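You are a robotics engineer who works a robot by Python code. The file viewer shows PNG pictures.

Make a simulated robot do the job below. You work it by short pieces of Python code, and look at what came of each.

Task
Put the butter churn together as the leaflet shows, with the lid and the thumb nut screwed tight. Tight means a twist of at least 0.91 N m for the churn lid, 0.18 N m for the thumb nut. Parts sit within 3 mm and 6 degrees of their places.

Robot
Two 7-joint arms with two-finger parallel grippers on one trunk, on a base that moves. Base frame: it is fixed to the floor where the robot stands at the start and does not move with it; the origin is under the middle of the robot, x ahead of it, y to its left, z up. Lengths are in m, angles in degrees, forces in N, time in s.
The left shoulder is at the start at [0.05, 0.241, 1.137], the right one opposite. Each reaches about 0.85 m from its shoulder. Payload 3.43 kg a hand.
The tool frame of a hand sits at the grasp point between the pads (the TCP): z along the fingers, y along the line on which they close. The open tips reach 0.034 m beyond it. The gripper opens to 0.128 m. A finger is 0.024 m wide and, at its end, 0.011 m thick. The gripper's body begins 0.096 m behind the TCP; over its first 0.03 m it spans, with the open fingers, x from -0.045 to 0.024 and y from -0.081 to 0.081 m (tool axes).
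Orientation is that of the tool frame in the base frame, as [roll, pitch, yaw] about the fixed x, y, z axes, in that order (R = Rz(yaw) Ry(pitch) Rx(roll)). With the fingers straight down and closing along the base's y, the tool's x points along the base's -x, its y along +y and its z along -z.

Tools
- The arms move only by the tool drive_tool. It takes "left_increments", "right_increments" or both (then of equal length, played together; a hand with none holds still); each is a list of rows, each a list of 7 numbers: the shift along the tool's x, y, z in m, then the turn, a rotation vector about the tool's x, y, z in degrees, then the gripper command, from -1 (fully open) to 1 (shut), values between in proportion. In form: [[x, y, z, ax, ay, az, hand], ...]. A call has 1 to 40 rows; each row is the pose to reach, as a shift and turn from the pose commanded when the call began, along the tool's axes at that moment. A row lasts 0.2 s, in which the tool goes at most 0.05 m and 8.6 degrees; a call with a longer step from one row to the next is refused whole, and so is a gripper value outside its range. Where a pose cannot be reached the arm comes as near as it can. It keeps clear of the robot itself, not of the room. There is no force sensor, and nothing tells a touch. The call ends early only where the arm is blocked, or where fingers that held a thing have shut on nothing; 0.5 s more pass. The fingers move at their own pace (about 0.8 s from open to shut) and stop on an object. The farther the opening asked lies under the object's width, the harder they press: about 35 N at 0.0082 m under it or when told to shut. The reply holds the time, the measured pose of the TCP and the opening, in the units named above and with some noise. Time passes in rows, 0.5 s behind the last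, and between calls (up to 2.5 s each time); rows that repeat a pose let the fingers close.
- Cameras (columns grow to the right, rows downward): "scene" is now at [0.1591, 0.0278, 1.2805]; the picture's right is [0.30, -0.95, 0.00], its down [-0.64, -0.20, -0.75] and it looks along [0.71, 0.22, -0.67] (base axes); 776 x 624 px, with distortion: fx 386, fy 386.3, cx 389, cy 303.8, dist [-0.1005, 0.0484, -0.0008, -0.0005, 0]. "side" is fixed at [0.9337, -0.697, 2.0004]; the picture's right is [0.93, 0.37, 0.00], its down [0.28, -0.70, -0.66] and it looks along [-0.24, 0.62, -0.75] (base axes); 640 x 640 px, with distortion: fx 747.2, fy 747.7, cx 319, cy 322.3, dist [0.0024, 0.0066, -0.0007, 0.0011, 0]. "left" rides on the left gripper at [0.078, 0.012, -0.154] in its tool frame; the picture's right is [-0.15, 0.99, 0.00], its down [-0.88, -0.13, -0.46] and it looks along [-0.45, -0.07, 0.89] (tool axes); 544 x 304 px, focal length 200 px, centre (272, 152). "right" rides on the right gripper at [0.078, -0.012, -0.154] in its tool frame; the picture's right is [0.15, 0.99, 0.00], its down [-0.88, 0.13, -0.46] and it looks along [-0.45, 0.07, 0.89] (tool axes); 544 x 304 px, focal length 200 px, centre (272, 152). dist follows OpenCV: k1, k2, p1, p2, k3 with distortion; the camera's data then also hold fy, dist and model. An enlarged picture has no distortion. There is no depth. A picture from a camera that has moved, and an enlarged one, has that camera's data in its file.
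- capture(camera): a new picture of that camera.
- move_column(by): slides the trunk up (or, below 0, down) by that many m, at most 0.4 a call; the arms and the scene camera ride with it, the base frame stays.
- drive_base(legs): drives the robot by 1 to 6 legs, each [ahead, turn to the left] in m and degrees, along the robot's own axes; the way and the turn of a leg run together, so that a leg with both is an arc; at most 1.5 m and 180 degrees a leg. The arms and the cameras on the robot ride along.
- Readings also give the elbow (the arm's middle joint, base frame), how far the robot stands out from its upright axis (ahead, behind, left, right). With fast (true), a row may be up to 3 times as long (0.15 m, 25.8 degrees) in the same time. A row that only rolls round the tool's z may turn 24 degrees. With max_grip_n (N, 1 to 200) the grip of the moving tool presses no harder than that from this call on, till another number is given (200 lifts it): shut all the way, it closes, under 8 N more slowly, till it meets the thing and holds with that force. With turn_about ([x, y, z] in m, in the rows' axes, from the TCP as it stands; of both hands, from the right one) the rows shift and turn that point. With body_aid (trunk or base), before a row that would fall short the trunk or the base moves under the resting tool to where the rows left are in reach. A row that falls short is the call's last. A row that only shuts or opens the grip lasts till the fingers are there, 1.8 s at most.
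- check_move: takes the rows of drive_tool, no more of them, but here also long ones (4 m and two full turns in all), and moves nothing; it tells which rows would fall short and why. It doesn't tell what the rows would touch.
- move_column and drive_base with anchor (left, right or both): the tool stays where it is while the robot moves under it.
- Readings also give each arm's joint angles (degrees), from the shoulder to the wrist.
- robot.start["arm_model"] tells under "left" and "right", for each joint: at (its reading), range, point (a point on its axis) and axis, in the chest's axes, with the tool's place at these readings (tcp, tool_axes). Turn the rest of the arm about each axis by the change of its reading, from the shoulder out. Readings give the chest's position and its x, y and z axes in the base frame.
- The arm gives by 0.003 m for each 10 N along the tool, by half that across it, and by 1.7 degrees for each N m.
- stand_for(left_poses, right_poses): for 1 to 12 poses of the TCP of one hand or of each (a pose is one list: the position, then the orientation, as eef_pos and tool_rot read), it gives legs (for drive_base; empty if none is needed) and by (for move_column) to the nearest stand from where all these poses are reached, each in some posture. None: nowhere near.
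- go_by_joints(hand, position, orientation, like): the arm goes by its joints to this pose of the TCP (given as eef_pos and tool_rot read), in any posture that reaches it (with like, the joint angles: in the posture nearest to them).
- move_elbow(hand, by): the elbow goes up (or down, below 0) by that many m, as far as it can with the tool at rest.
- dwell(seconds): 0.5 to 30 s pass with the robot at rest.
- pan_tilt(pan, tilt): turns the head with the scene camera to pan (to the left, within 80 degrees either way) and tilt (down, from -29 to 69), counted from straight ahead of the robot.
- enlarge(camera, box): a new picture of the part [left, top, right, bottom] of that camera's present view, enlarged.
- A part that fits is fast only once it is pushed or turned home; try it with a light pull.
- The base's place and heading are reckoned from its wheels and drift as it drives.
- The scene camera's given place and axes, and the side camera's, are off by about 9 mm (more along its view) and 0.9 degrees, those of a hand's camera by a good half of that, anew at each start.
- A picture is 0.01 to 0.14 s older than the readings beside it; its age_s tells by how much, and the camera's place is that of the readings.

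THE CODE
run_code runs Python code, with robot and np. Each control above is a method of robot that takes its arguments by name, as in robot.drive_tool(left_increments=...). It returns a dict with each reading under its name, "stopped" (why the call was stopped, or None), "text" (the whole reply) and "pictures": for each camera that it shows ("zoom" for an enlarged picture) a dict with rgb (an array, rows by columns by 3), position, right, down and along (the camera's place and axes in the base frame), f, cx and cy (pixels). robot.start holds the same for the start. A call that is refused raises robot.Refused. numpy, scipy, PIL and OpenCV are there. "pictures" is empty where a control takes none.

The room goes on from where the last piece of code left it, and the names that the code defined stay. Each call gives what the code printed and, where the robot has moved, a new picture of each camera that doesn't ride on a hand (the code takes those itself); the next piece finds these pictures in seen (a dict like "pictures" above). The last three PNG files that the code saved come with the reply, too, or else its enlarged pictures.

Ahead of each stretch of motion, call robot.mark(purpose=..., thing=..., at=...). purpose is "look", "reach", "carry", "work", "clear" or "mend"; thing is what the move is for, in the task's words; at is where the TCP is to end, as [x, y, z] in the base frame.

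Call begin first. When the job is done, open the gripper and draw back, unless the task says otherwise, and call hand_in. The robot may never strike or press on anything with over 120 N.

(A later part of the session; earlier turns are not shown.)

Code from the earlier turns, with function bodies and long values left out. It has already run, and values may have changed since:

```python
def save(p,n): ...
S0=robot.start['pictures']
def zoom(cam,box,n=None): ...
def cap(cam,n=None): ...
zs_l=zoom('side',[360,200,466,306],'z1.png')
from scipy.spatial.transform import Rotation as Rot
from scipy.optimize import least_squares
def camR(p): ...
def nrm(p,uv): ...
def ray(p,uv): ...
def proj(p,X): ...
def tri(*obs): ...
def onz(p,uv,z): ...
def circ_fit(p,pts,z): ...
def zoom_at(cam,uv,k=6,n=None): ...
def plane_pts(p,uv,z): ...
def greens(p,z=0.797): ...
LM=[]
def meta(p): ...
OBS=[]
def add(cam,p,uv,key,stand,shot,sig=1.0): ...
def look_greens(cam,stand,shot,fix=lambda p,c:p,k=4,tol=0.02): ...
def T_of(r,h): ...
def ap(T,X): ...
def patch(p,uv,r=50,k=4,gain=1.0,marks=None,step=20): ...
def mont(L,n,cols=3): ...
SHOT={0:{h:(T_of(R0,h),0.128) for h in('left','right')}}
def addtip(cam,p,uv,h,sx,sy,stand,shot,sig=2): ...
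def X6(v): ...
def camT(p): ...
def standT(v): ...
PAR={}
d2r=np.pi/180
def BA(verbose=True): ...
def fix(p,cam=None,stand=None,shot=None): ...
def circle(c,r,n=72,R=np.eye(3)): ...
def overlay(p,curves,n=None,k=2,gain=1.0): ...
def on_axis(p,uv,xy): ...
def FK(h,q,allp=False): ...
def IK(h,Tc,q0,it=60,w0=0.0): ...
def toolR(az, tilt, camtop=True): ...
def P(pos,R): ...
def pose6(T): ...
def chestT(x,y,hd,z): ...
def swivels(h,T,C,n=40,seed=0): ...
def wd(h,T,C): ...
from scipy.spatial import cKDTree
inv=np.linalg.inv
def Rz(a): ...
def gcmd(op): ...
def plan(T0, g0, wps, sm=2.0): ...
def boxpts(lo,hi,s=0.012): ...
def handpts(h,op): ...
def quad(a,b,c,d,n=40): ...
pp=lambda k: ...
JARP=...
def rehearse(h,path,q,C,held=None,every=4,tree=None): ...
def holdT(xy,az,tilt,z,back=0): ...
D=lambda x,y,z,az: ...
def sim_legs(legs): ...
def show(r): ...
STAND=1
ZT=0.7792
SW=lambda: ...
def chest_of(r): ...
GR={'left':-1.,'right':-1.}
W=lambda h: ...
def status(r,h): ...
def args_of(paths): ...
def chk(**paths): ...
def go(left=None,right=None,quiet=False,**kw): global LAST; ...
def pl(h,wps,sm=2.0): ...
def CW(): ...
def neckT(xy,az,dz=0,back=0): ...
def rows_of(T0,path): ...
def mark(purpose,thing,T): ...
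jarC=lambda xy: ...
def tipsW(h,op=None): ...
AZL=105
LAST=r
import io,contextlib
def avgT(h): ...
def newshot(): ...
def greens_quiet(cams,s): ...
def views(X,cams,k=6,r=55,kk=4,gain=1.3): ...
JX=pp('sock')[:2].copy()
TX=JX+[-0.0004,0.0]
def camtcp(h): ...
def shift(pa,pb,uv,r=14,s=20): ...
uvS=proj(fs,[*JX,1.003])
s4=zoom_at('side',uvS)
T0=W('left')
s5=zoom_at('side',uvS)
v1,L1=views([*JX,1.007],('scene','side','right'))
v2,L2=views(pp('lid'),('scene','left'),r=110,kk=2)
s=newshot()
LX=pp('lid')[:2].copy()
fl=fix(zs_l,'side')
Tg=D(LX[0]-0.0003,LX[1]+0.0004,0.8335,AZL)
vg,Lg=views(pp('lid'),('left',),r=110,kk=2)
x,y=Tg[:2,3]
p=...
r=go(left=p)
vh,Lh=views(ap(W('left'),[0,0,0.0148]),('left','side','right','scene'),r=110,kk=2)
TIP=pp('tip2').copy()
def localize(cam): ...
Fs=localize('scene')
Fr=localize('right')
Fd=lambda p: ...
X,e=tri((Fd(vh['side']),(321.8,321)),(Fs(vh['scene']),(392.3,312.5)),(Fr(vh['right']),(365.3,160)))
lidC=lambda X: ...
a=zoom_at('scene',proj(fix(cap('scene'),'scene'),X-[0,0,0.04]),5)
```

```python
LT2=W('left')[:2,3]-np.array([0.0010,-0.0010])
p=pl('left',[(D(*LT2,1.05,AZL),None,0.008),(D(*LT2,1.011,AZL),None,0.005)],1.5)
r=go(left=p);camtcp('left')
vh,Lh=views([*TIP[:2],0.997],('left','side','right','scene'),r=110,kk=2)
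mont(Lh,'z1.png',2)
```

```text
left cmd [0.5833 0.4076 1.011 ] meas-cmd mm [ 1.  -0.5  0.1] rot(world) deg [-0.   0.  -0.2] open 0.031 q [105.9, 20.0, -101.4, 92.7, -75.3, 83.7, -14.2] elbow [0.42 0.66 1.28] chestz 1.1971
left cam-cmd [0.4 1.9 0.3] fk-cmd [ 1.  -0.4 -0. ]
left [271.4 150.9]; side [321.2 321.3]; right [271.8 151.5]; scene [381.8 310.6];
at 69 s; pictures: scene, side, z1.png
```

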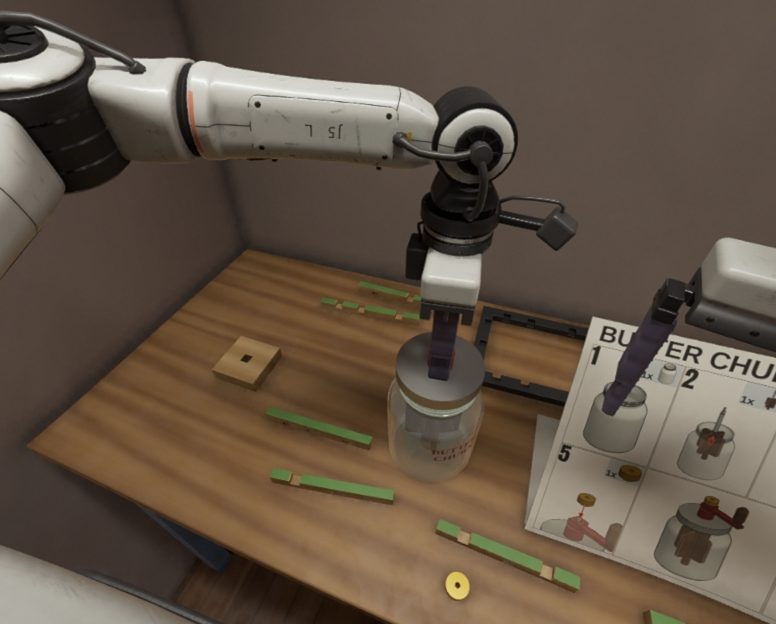

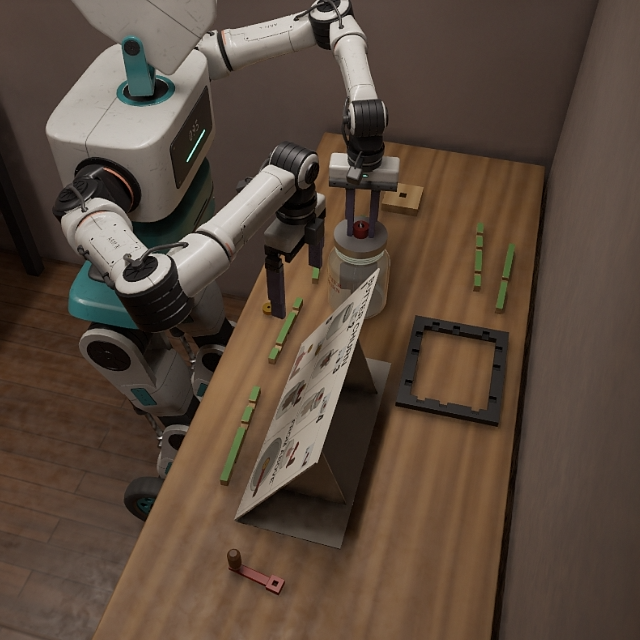

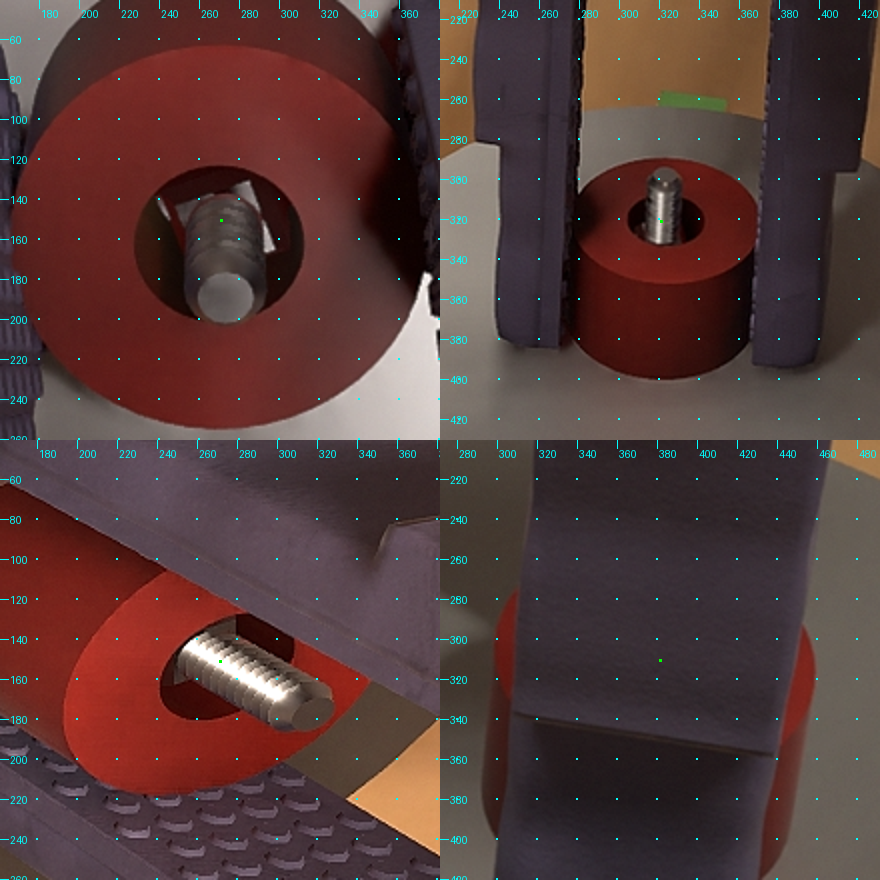

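```python
LT2=LT2+[-0.0005,-0.0008]
p=pl('left',[(D(*LT2,0.991,AZL),None,0.004)],1.5)
r=go(left=p);camtcp('left')
vh,Lh=views([*TIP[:2],0.977],('left','side','right','scene'),r=110,kk=2)
mont(Lh,'z1.png',2)
```

```text
left cmd [0.5828 0.4068 0.991 ] meas-cmd mm [ 0.8 -0.5  8.7] rot(world) deg [-0.1  -0.03 -0.2 ] open 0.031 q [104.6, 19.9, -102.0, 92.9, -76.5, 82.6, -13.9] elbow [0.42 0.66 1.27] chestz 1.1974
left cam-cmd [1.7 1.5 7.4] fk-cmd [0.8 0.5 7.9]
left [272.4 151.1]; side [318.8 318.4]; right [272.6 152.2]; scene [383.1 309.4];
at 71 s; pictures: scene, side, z1.png
```

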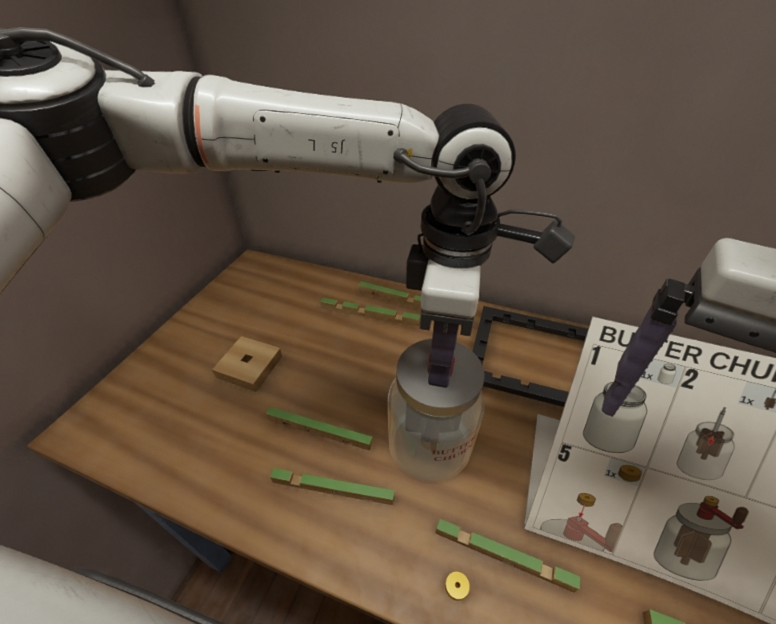

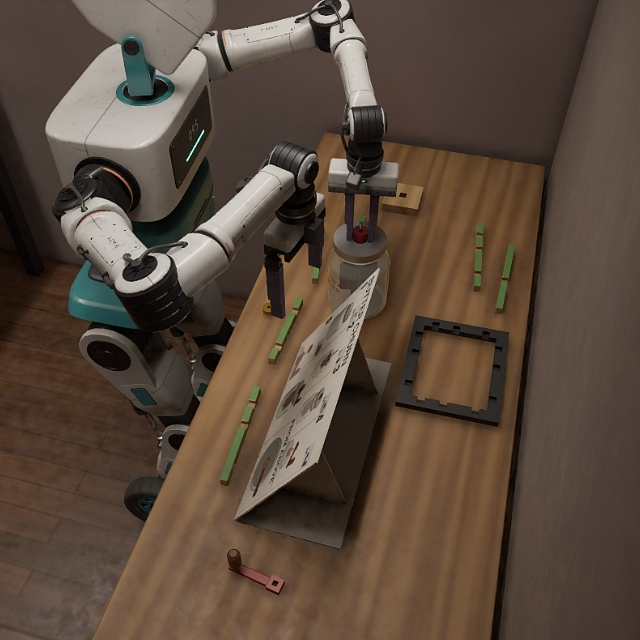

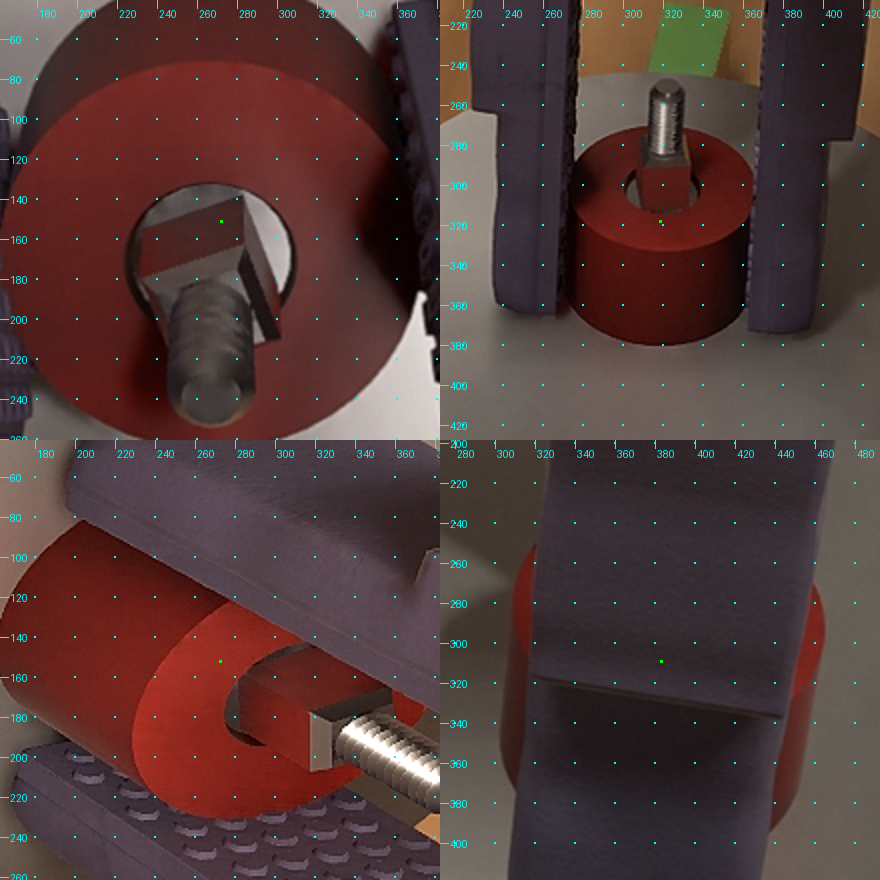

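```python
JX=pp('sock')[:2].copy()
CHURN=np.vstack([JARP+np.r_[JX,ZT],circle([*JX,0.963],0.055,36),circle([*JX,0.945],0.055,36),circle([*JX,0.963],0.035,24),circle([*JX,0.985],0.0163,16),[[*JX,z] for z in(0.99,1.0,1.007)]]);CT=cKDTree(CHURN)
AH,TH=-78,8
T0=W('left');T1=D(*LT2,0.998,AZL)
pL=[(D(*LT2,0.995,AZL),1.0),(T1,1.0),(T1,gcmd(0.06))]+plan(T1,gcmd(0.06),[(D(*LT2,1.05,AZL),gcmd(0.075),0.025),(P([0.567,0.49,1.04],toolR(AH,70)),gcmd(0.11)),(holdT(JX,AH,30,0.93,0.07),-1),(holdT(JX,AH,TH,0.875,0.045),-1,0.03),(holdT(JX,AH,TH,0.875,0.016),-1,0.012)],2.5)
AR=52
pR0=pl('right',[(D(JX[0]-0.003,JX[1]-0.02,1.07,AR),None,0.035),(D(*JX,1.03,AR),None,0.025)],2.5)
nd=max(0,len(pL)-len(pR0)+1);pR=[(W('right'),-1.0)]*nd+pR0
def pair(pL,pR,tree=None):
    for i in range(max(len(pL),len(pR))):
        (A,ga),(B,gb)=pL[min(i,len(pL)-1)],pR[min(i,len(pR)-1)]
        HA,HB=ap(A,handpts('left',0.064*(1-ga))),ap(B,handpts('right',0.064*(1-gb)))
        print(i,'%.3f/%.3f/%.3f'%(cKDTree(HA).query(HB)[0].min(),CT.query(HA)[0].min(),CT.query(HB)[0].min()),end='  ')
    print()
pair(pL,pR)
rehearse('left',pL,LAST['left_joint angles'],CW());rehearse('right',pR0,LAST['right_joint angles'],CW())
print(robot.check_move(**args_of({'left':pL,'right':pR}))['text'])
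```

```text
0 0.057/0.001/0.139  1 0.057/0.002/0.139  2 0.057/0.003/0.139  3 0.057/0.007/0.139  4 0.057/0.016/0.139  5 0.064/0.026/0.139  6 0.090/0.038/0.139  7 0.135/0.049/0.139  8 0.180/0.049/0.139  9 0.218/0.046/0.139  10 0.229/0.040/0.133  11 0.221/0.041/0.118  12 0.207/0.046/0.098  13 0.193/0.047/0.083  14 0.178/0.040/0.075  15 0.169/0.030/0.062  16 0.166/0.026/0.053  17 0.162/0.018/0.052  18 0.152/0.012/0.056  19 0.135/0.009/0.050  20 0.122/0.007/0.038  21 0.118/0.007/0.034  
0 [0.583 0.407 0.995] [ 104.   20. -102.   93.  -77.   82.  -13.] err 0.0000 arm 0.205 hand 0.121 zmin 0.961 elbow [0.42 0.66 1.27] 
4 [0.583 0.407 1.017] [ 106.   20. -101.   93.  -75.   84.  -14.] err 0.0000 arm 0.222 hand 0.139 zmin 0.983 elbow [0.42 0.66 1.28] 
8 [0.569 0.48  1.036] [102.  46. -95. 104. -71.  75. -30.] err 0.0001 arm 0.337 hand 0.215 zmin 1.000 elbow [0.34 0.77 1.25] 
12 [0.561 0.517 0.962] [ 77.  64. -89. 102. -51.  53. -69.] err 0.0002 arm 0.416 hand 0.242 zmin 0.931 elbow [0.25 0.82 1.16] 
16 [0.564 0.502 0.878] [  48.   54.  -79.   78.  -17.   59. -116.] err 0.0000 arm 0.436 hand 0.217 zmin 0.852 elbow [0.26 0.79 1.07] 
20 [0.57  0.473 0.868] [  46.   50.  -78.   76.  -15.   58. -118.] err 0.0000 arm 0.408 hand 0.187 zmin 0.837 elbow [0.27 0.77 1.05] 
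0 [0.551 0.167 1.07 ] [111.  47. -94. 116. -72.  94. -98.] err 0.0001 arm 0.243 hand 0.088 zmin 1.036 elbow [ 0.48 -0.12  1.28] 
4 [0.565 0.272 1.07 ] [ 108.   27.  -92.  102.  -73.   93. -118.] err 0.0000 arm 0.233 hand 0.058 zmin 1.036 elbow [ 0.52 -0.02  1.28] 
8 [0.581 0.383 1.061] [ 104.    6.  -90.   80.  -76.   93. -146.] err 0.0000 arm 0.219 hand 0.075 zmin 1.027 elbow [0.53 0.09 1.27] 
11 [0.584 0.406 1.03 ] [ 101.    2.  -92.   76.  -78.   91. -149.] err 0.0000 arm 0.196 hand 0.092 zmin 0.996 elbow [0.53 0.11 1.26] 
every row is in reach
at 71 s; pictures: scene, side
```

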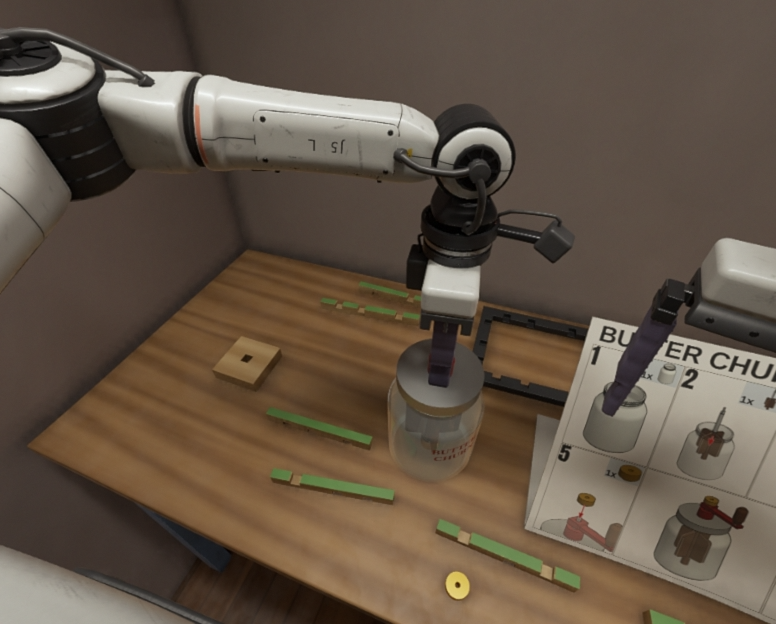

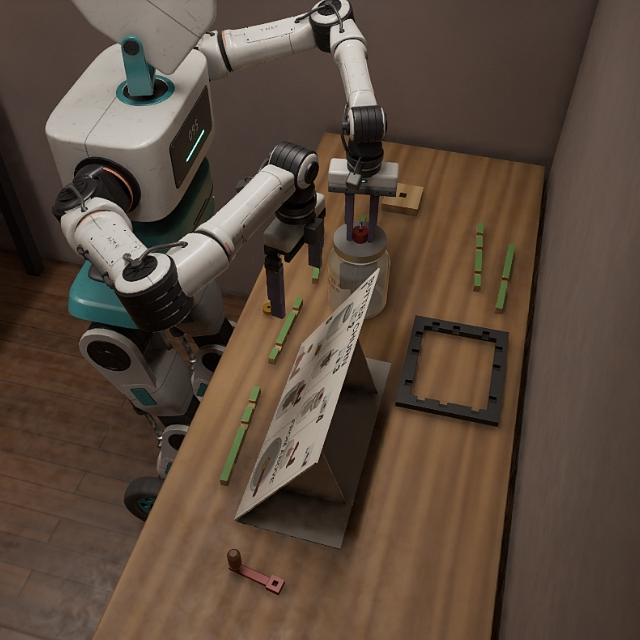

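```python
AR=66
pR0=pl('right',[(D(JX[0]-0.003,JX[1]-0.02,1.07,AR-8),None,0.035),(D(*JX,1.025,AR),None,0.025)],2.5)
nd=max(0,len(pL)-len(pR0)+1);pR=[(W('right'),-1.0)]*nd+pR0
t=robot.check_move(**args_of({'left':pL,'right':pR}))['text'];print(t,nd);assert 'every row' in t
mark('reach','butter churn jar',holdT(JX,AH,TH,0.875,0.001))
r=go(left=pL,right=pR)
Fs=localize('scene')
vh,Lh=views([*JX,1.007],('side','right','scene'),r=110,kk=2);mont(Lh,'z1.png')
hl=zoom('left',[132,40,412,200]);hl['cam']='left'
overlay(fix(hl),[circle([*JX,0.875],0.0655),circle([*JX,0.783],0.0655),circle([*JX,0.8073],0.0151),tipsW('left')],'z2.png',gain=1.5)
a=zoom_at('scene',proj(fix(cap('scene'),'scene'),[*JX,0.92]),3.6);overlay(Fs(a),[tipsW('left'),tipsW('right'),circle([*JX,0.875],0.0655),circle([*JX,0.9625],0.055)],'z3.png',k=1,gain=1.5)
```

```text
every row is in reach 9
left cmd [0.57   0.473  0.8678] meas-cmd mm [ 1.3 -0.8 -0. ] rot(world) deg [ 0.11 -0.03 -0.1 ] open 0.1261 q [45.6, 49.9, -78.0, 76.3, -15.1, 58.3, -118.2] elbow [0.27 0.77 1.05] chestz 1.1967
right cmd [0.5842 0.4062 1.025 ] meas-cmd mm [-0.4 -0.   0.4] rot(world) deg [ 0.26  0.1  -0.2 ] open 0.1278 q [99.8, 1.8, -91.0, 76.0, -80.3, 91.5, -162.1] elbow [0.53 0.11 1.25] chestz 1.1967
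scene 7 corr [ 0.1  0.  -0.1  0.1  0.2 -0.1] med res 0.11
side [321.5 320.6]; right [270.9 151.5]; scene [382.9 312.5];
at 76 s; pictures: scene, side, z1.png, z2.png, z3.png
```

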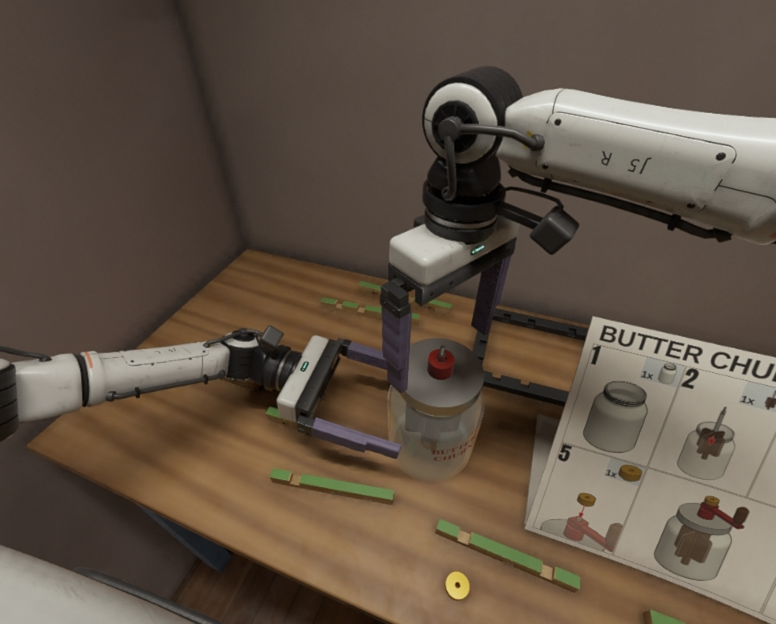

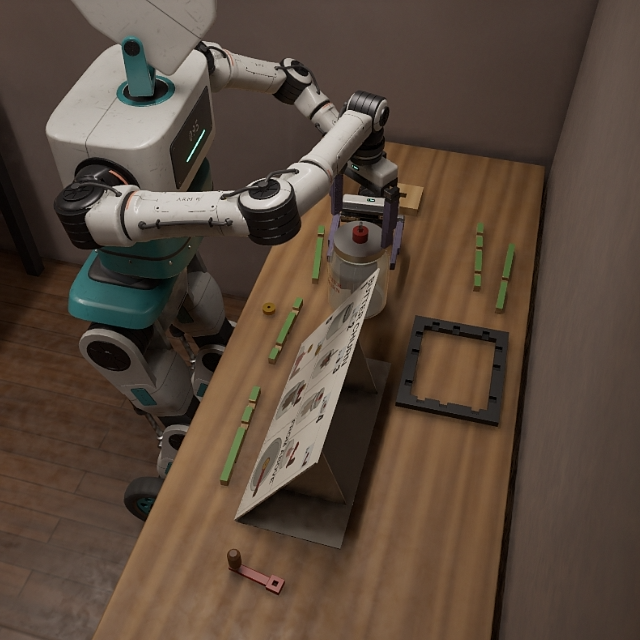

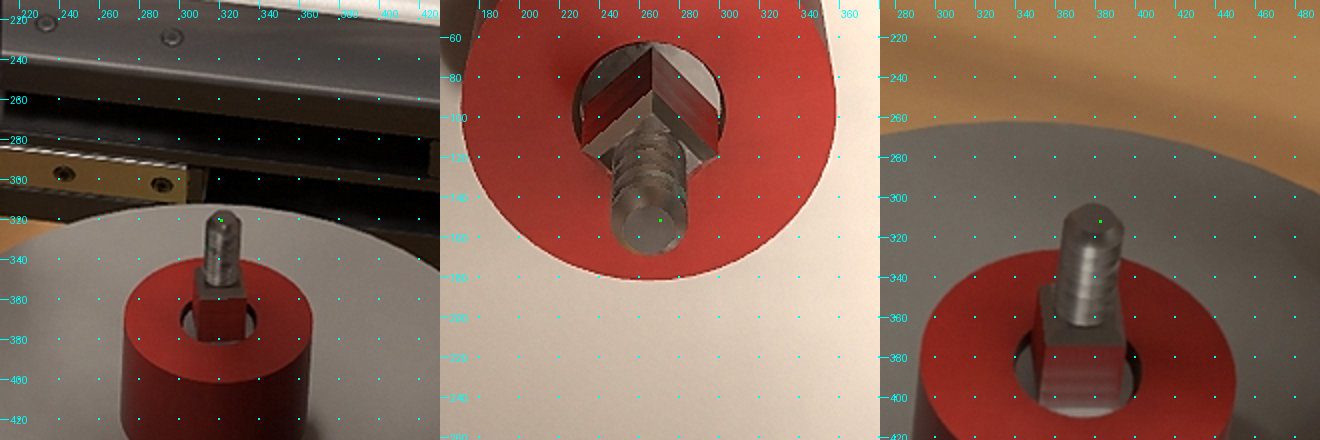

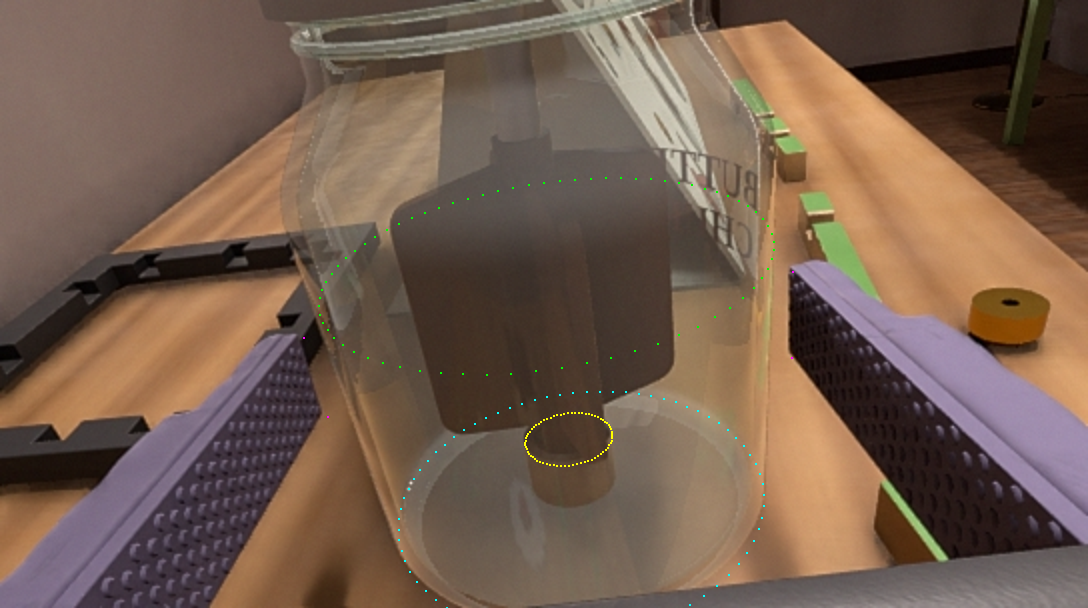

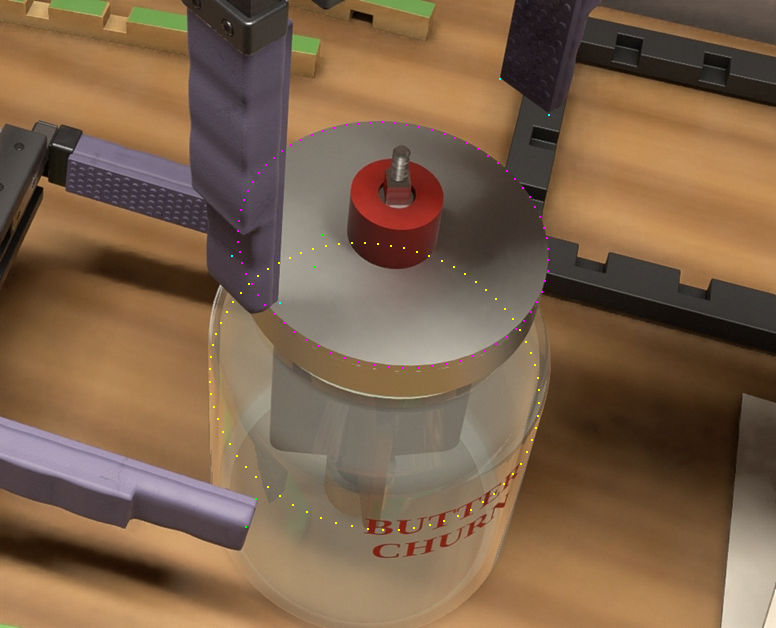

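```python
def cam_in_tool(h):
    # from shot 0, where the finger tips tie camera and tool together
    Tt=SHOT[0][h][0].copy();Tt[:3,3]+=PAR['t',h,0]
    return inv(Tt)@camT(S0[h])@X6(PAR['n',h,0])@X6(PAR['m',h])
def intool(p,h):
    T=cam_in_tool(h);q=dict(p);q['position']=T[:3,3];q['right'],q['down'],q['along']=T[:3,:3].T;return q
Xt=onz(intool(vh['right'],'right'),(265.5,156),0.018);print('tip in tool',Xt,'world by cmd',ap(W('right'),Xt))
X,e=tri((Fd(vh['side']),(322.5,319.5)),(Fs(vh['scene']),(379.5,310.5)));print(X,e)
AX=ap(W('right'),Xt)[:2]
HX=JX+[-0.0013,0]
Th=holdT(HX,AH,TH,0.875,0.0045)
pL=pl('left',[(Th,-1,0.004)],1.5);pR=pl('right',[(D(*AX,0.980,AR),None,0.012)],1.5)
r=go(left=pL,right=pR)
sA=zoom_at('side',uvS)
mark('work','butter churn jar',Th)
r=go(left=[(Th,gcmd(0.112))]);camtcp('left')
sB=zoom_at('side',uvS);print('jar top shift px',shift(vh['side'],sA,(320,385),25),shift(sA,sB,(320,385),25))
hl=zoom('left',[132,40,412,200]);hl['cam']='left'
overlay(fix(hl),[circle([*JX,0.875],0.0655),circle([*JX,0.8073],0.0151)],'z2.png',gain=1.5)
a=zoom_at('scene',proj(fix(cap('scene'),'scene'),[*JX,0.92]),3.6);overlay(fix(a),[circle([*JX,0.9625],0.055)],'z3.png',k=1,gain=1.5)
```

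```text
tip in tool [0.0007 0.0005 0.018 ] world by cmd [0.5834 0.4057 1.007 ]
[0.5843 0.4067 1.0071] [0. 0.]
left cmd [0.571  0.4617 0.8678] meas-cmd mm [0.3 0.8 0.8] rot(world) deg [ 0.11 -0.03 -0.1 ] open 0.1261 q [45.5, 49.2, -78.0, 77.4, -15.5, 56.5, -117.8] elbow [0.27 0.77 1.05] chestz 1.1966
right cmd [0.5834 0.4057 0.98  ] meas-cmd mm [ 0.6  0.1 -0.1] rot(world) deg [ 0.36  0.06 -0.2 ] open 0.1278 q [95.8, 2.2, -93.8, 77.6, -83.6, 87.5, -161.2] elbow [0.53 0.11 1.23] chestz 1.1966
left cmd [0.571  0.4617 0.8678] meas-cmd mm [0.9 0.4 1.7] rot(world) deg [ 0.2 -0.  -0. ] open 0.1218 q [45.6, 49.2, -78.0, 77.3, -15.5, 56.6, -117.8] elbow [0.27 0.77 1.05] chestz 1.1966
left cam-cmd [ 1.6  2.4 -0.3] fk-cmd [0.4 0.6 0.9]
jar top shift px [ 0.01 -8.82  0.92] [-0.94 -0.3   0.99]
at 79 s; pictures: scene, side, z2.png, z3.png
```

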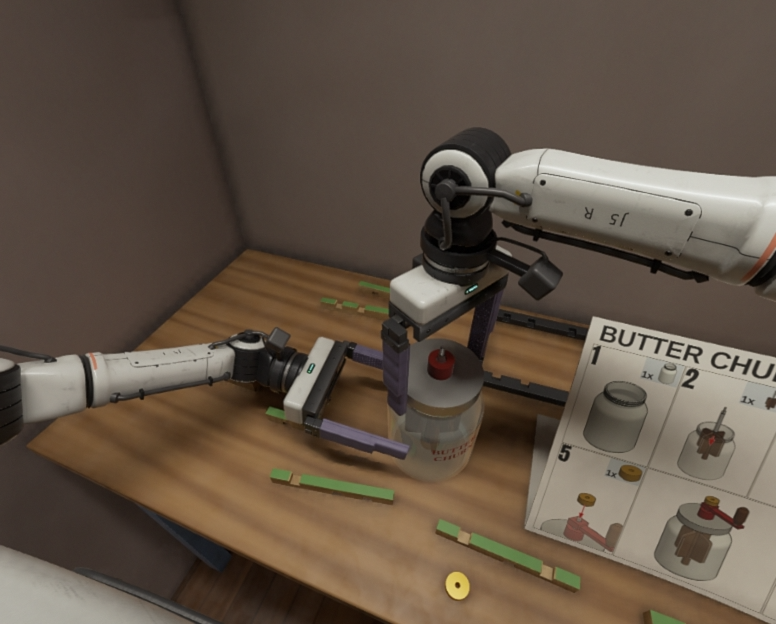

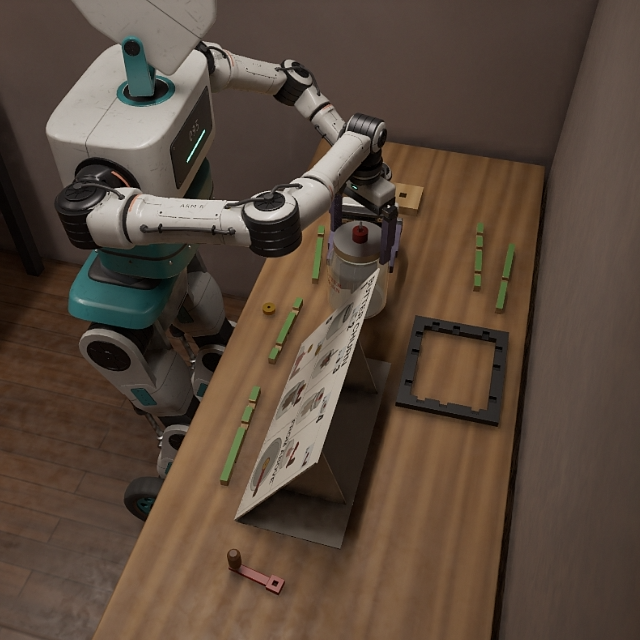

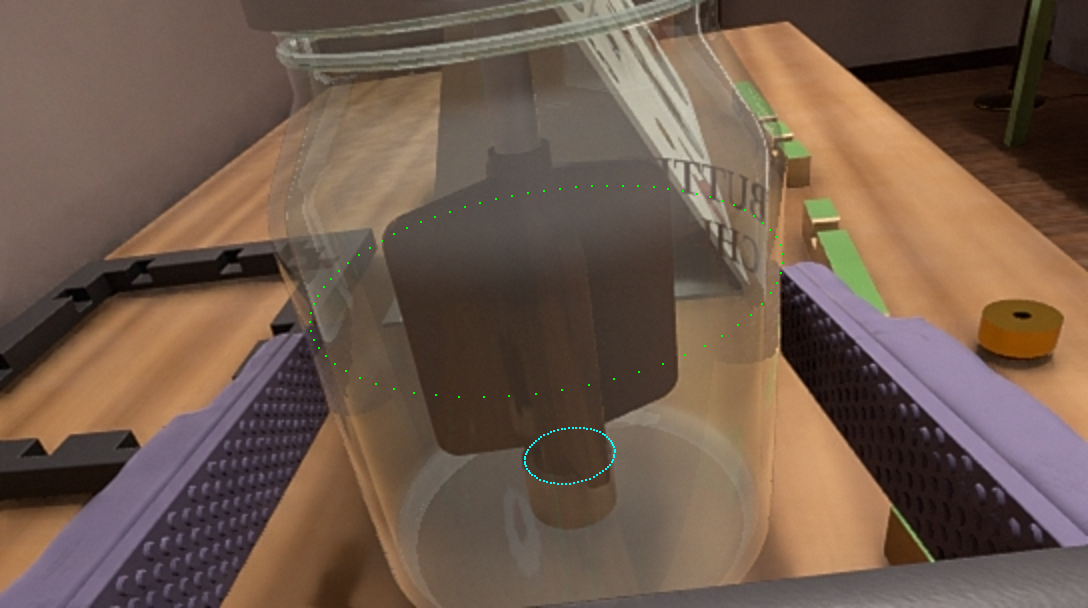

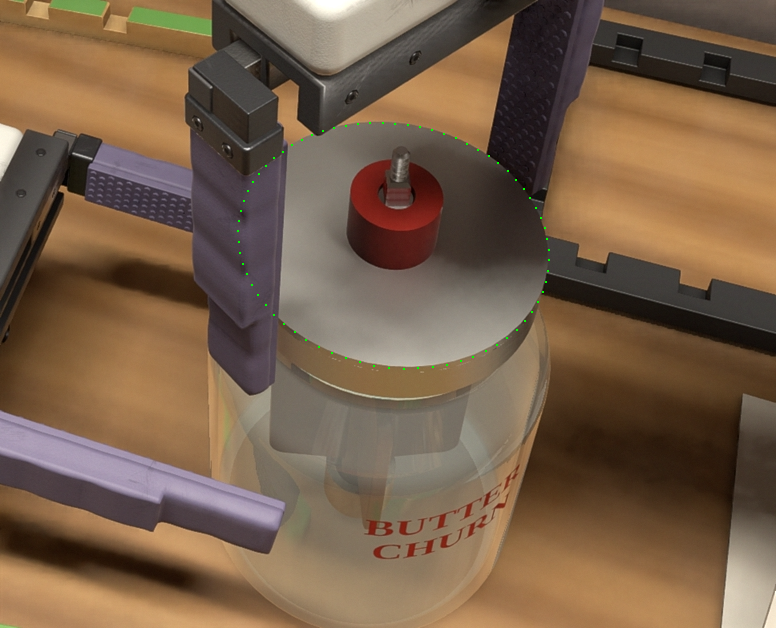

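```python
AZ=AR;ZR=0.980
def turn(dA,dz,step=15,g=None,xy=None):
    global AZ,ZR
    n=max(1,int(np.ceil(abs(dA)/step)));xy=AX if xy is None else xy
    p=[(D(*xy,ZR+dz*i/n,AZ+dA*i/n),GR['right'] if g is None else g) for i in range(1,n+1)]
    AZ+=dA;ZR+=dz;r=go(right=p,quiet=True);return lag(r)
def lag(r):
    out=[]
    for h in('right','left'):
        Tw=SW()@T_of(r,h);Tc=W(h);out.append(((Tw[:3,3]-Tc[:3,3])*1e3,Rot.from_matrix(Tw[:3,:3]@Tc[:3,:3].T).as_rotvec(degrees=True)))
    print('az %.0f z %.4f'%(AZ,ZR),'R',out[0][0].round(1),out[0][1].round(2),r['right_opening'],'q7',r['right_joint angles'][6],'| L',out[1][0].round(1),out[1][1].round(2),r['left_opening'])
    return out[0][1][2],out[0][0][2]
mark('work','churn lid',D(*AX,0.972,AZ))
r=go(right=[(W('right'),1.0)]);lag(r)
l0=zoom('left',[190,20,370,120]);sB=zoom_at('side',uvS)
turn(-90,-0.004)
l1=zoom('left',[190,20,370,120]);sC=zoom_at('side',uvS)
mont([l0['rgb'],l1['rgb']],'z1.png',1);mont([patch(q,(320,360),100,3,1.4) for q in(sB,sC)],'z2.png')
```

```text
right cmd [0.5834 0.4057 0.98  ] meas-cmd mm [ 0.4  0.6 -0.4] rot(world) deg [ 0.26  0.1  -0.2 ] open 0.1086 q [95.7, 2.1, -93.8, 77.5, -83.6, 87.5, -161.3] elbow [0.53 0.11 1.23] chestz 1.1967
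az 66 z 0.9800 R [ 0.4  0.6 -0.4] [ 0.26  0.1  -0.2 ] 0.1086 q7 -161.3 | L [0.8 0.4 1.7] [ 0.2 -0.  -0. ] 0.1216
az -24 z 0.9760 R [ 0.1 -0.2  2.9] [-0.08 -0.18  0.  ] 0.1086 q7 -71.7 | L [0.8 0.5 1.7] [ 0.11 -0.02 -0.  ] 0.1215
at 81 s; pictures: scene, side, z1.png, z2.png
```

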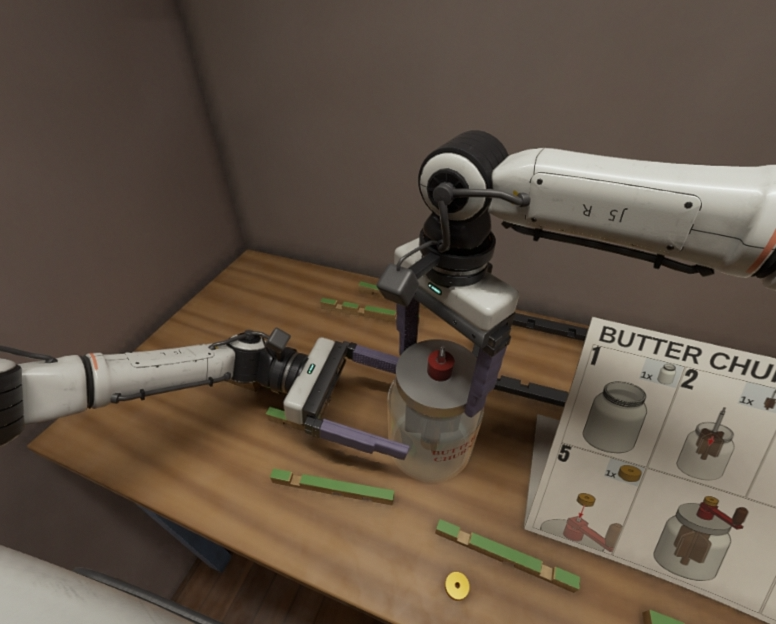

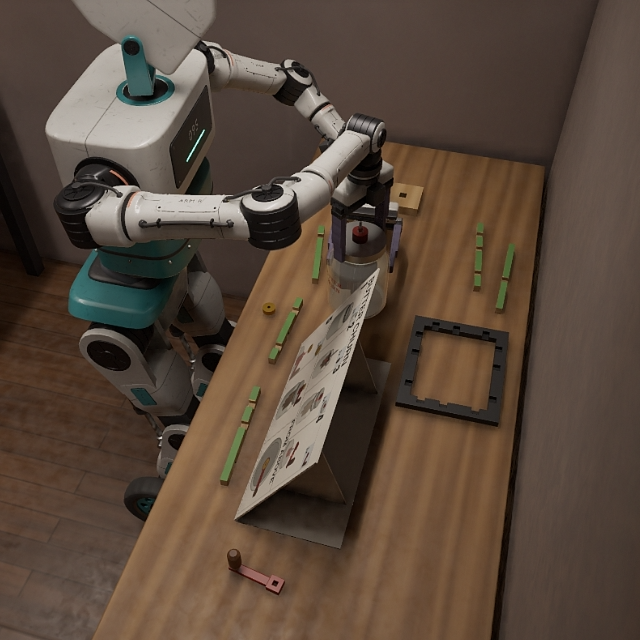

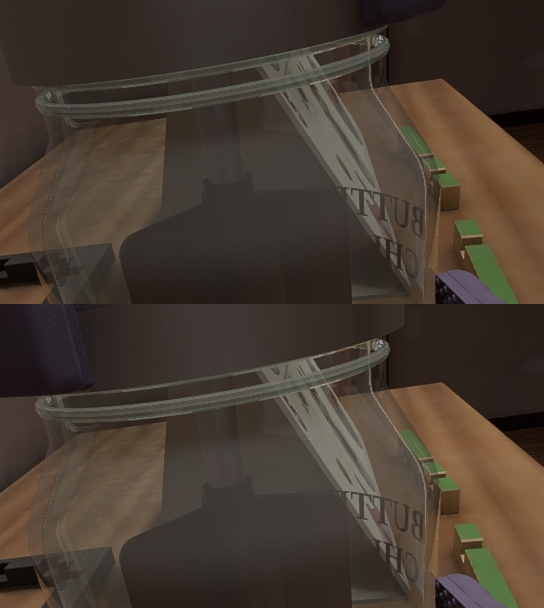

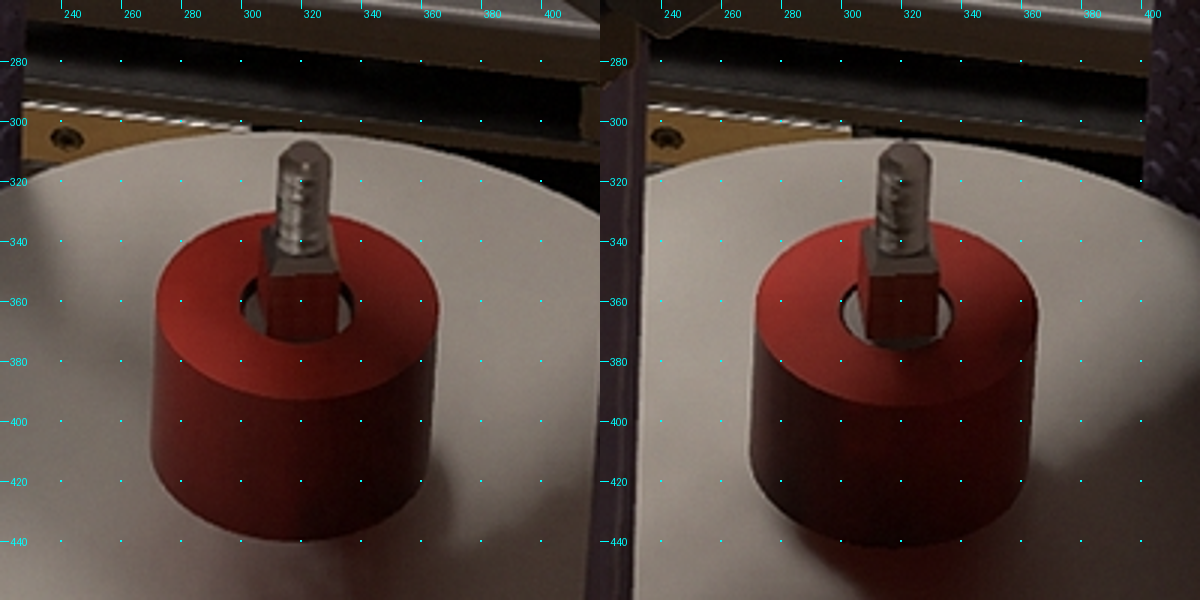

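```python
PITCH=0.004
for dA in(150,45,43):
    l,dzm=turn(-dA,-dA/360*PITCH+(0.001 if dA==150 else 0),step=19)
    if l>0.5: break
l2=zoom('left',[190,20,370,120]);sD=zoom_at('side',uvS)
mont([l0['rgb'],l2['rgb']],'z1.png',1);mont([patch(q,(320,360),100,3,1.4) for q in(sB,sD)],'z2.png')
```

```text
az -174 z 0.9753 R [-0.   0.3  2.7] [-0.09 -0.11  0.  ] 0.1086 q7 76.2 | L [0.8 0.5 1.7] [ 0.2 -0.  -0. ] 0.1215
az -219 z 0.9748 R [0.1 0.5 2.7] [-0.08  0.06  0.  ] 0.1086 q7 120.2 | L [0.7 0.6 1.7] [ 0.2 -0.  -0.1] 0.1215
az -262 z 0.9744 R [0.1 1.4 2.9] [-0.01  0.1   0.  ] 0.1086 q7 161.1 | L [0.6 0.6 1.7] [ 0.2 -0.  -0.1] 0.1215
at 85 s; pictures: scene, side, z1.png, z2.png
```

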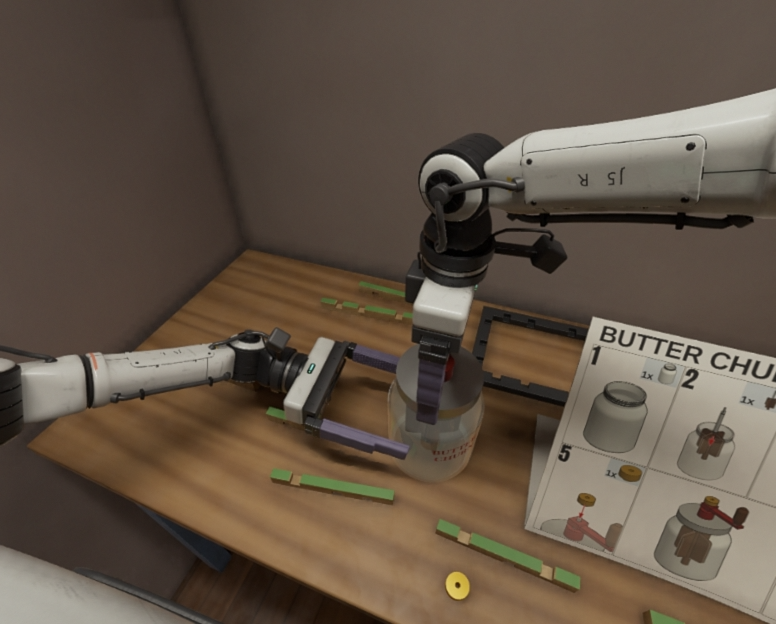

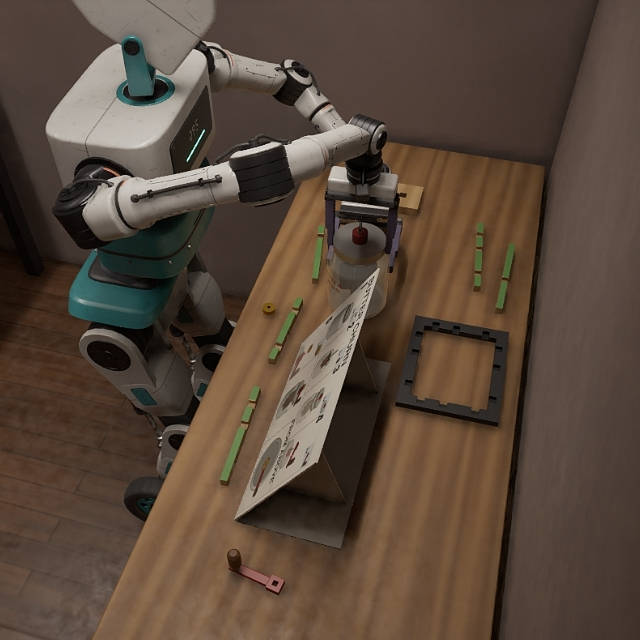

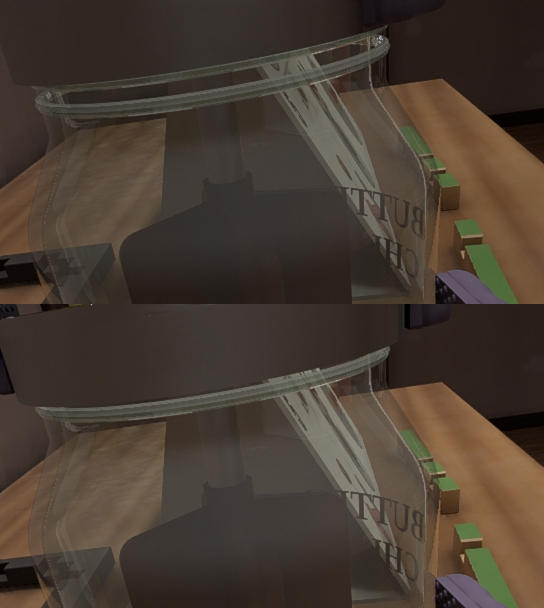

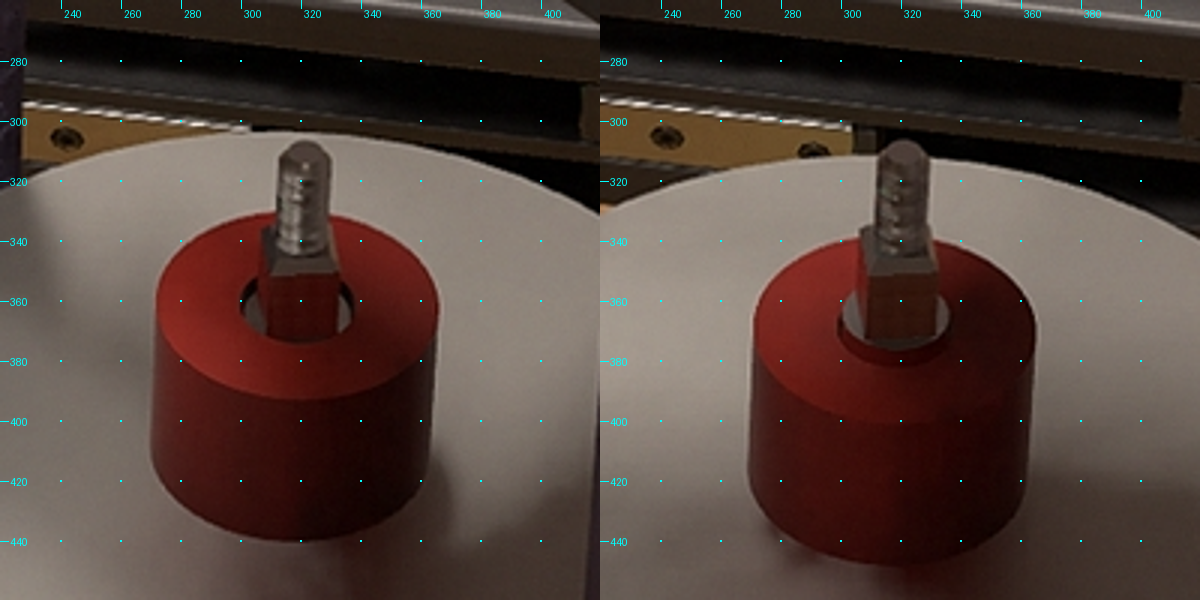

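```python
def regrip(back,gopen,zrel,zgrip=None):
    global AZ,ZR
    ZR=zrel;T=D(*AX,ZR,AZ);p=[(T,1.0),(T,gopen)];n=int(np.ceil(back/23));zg=zrel if zgrip is None else zgrip
    p+=[(D(*AX,zrel+(zg-zrel)*i/n,AZ+back*i/n),gopen) for i in range(1,n+1)];AZ+=back;ZR=zg
    r=go(right=p,quiet=True);lag(r)
    r=go(right=[(W('right'),1.0)],quiet=True);return lag(r)
regrip(315,-1.0,0.977)
tot=0
for dA in(50,50,50,50,50,50):
    l,dzm=turn(-dA,-dA/360*PITCH-(0.0015 if tot==0 else 0),step=17);tot+=dA
    if l>0.35: break
l3=zoom('left',[190,20,370,120]);sE=zoom_at('side',uvS)
mont([l0['rgb'],l3['rgb']],'z1.png',1);mont([patch(q,(320,360),100,3,1.4) for q in(sB,sE)],'z2.png')
```

```text
az 53 z 0.9770 R [1.  1.1 1.5] [0.12 0.16 0.2 ] 0.1274 q7 -148.8 | L [0.4 0.6 1.7] [ 0.01 -0.04 -0.  ] 0.1212
az 53 z 0.9770 R [0.7 1.5 1.4] [0.12 0.16 0.2 ] 0.1089 q7 -148.8 | L [0.4 0.6 1.7] [ 0.01 -0.04 -0.  ] 0.1212
az 3 z 0.9749 R [0.5 1.5 2.8] [ 0.19  0.11 -0.1 ] 0.1089 q7 -98.7 | L [0.4 0.6 1.7] [ 0.01 -0.04 -0.1 ] 0.1211
az -47 z 0.9744 R [0.2 1.1 2.8] [ 0.07 -0.07  0.  ] 0.1089 q7 -49.0 | L [0.4 0.7 1.7] [ 0.01 -0.04 -0.1 ] 0.1211
az -97 z 0.9738 R [-0.3  0.3  2.6] [-0.12 -0.19  0.2 ] 0.1089 q7 0.7 | L [0.4 0.7 1.7] [ 0.01 -0.03 -0.  ] 0.1211
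az -147 z 0.9733 R [-0.7  0.6  2.6] [-0.2  -0.25  0.1 ] 0.1089 q7 50.2 | L [0.4 0.7 1.7] [ 0.01 -0.03 -0.  ] 0.1211
az -197 z 0.9727 R [0.3 0.2 1.6] [-0.16  0.15  0.4 ] 0.1089 q7 98.7 | L [0.4 0.7 1.7] [ 0.01 -0.03 -0.  ] 0.1211
at 95 s; pictures: scene, side, z1.png, z2.png
```

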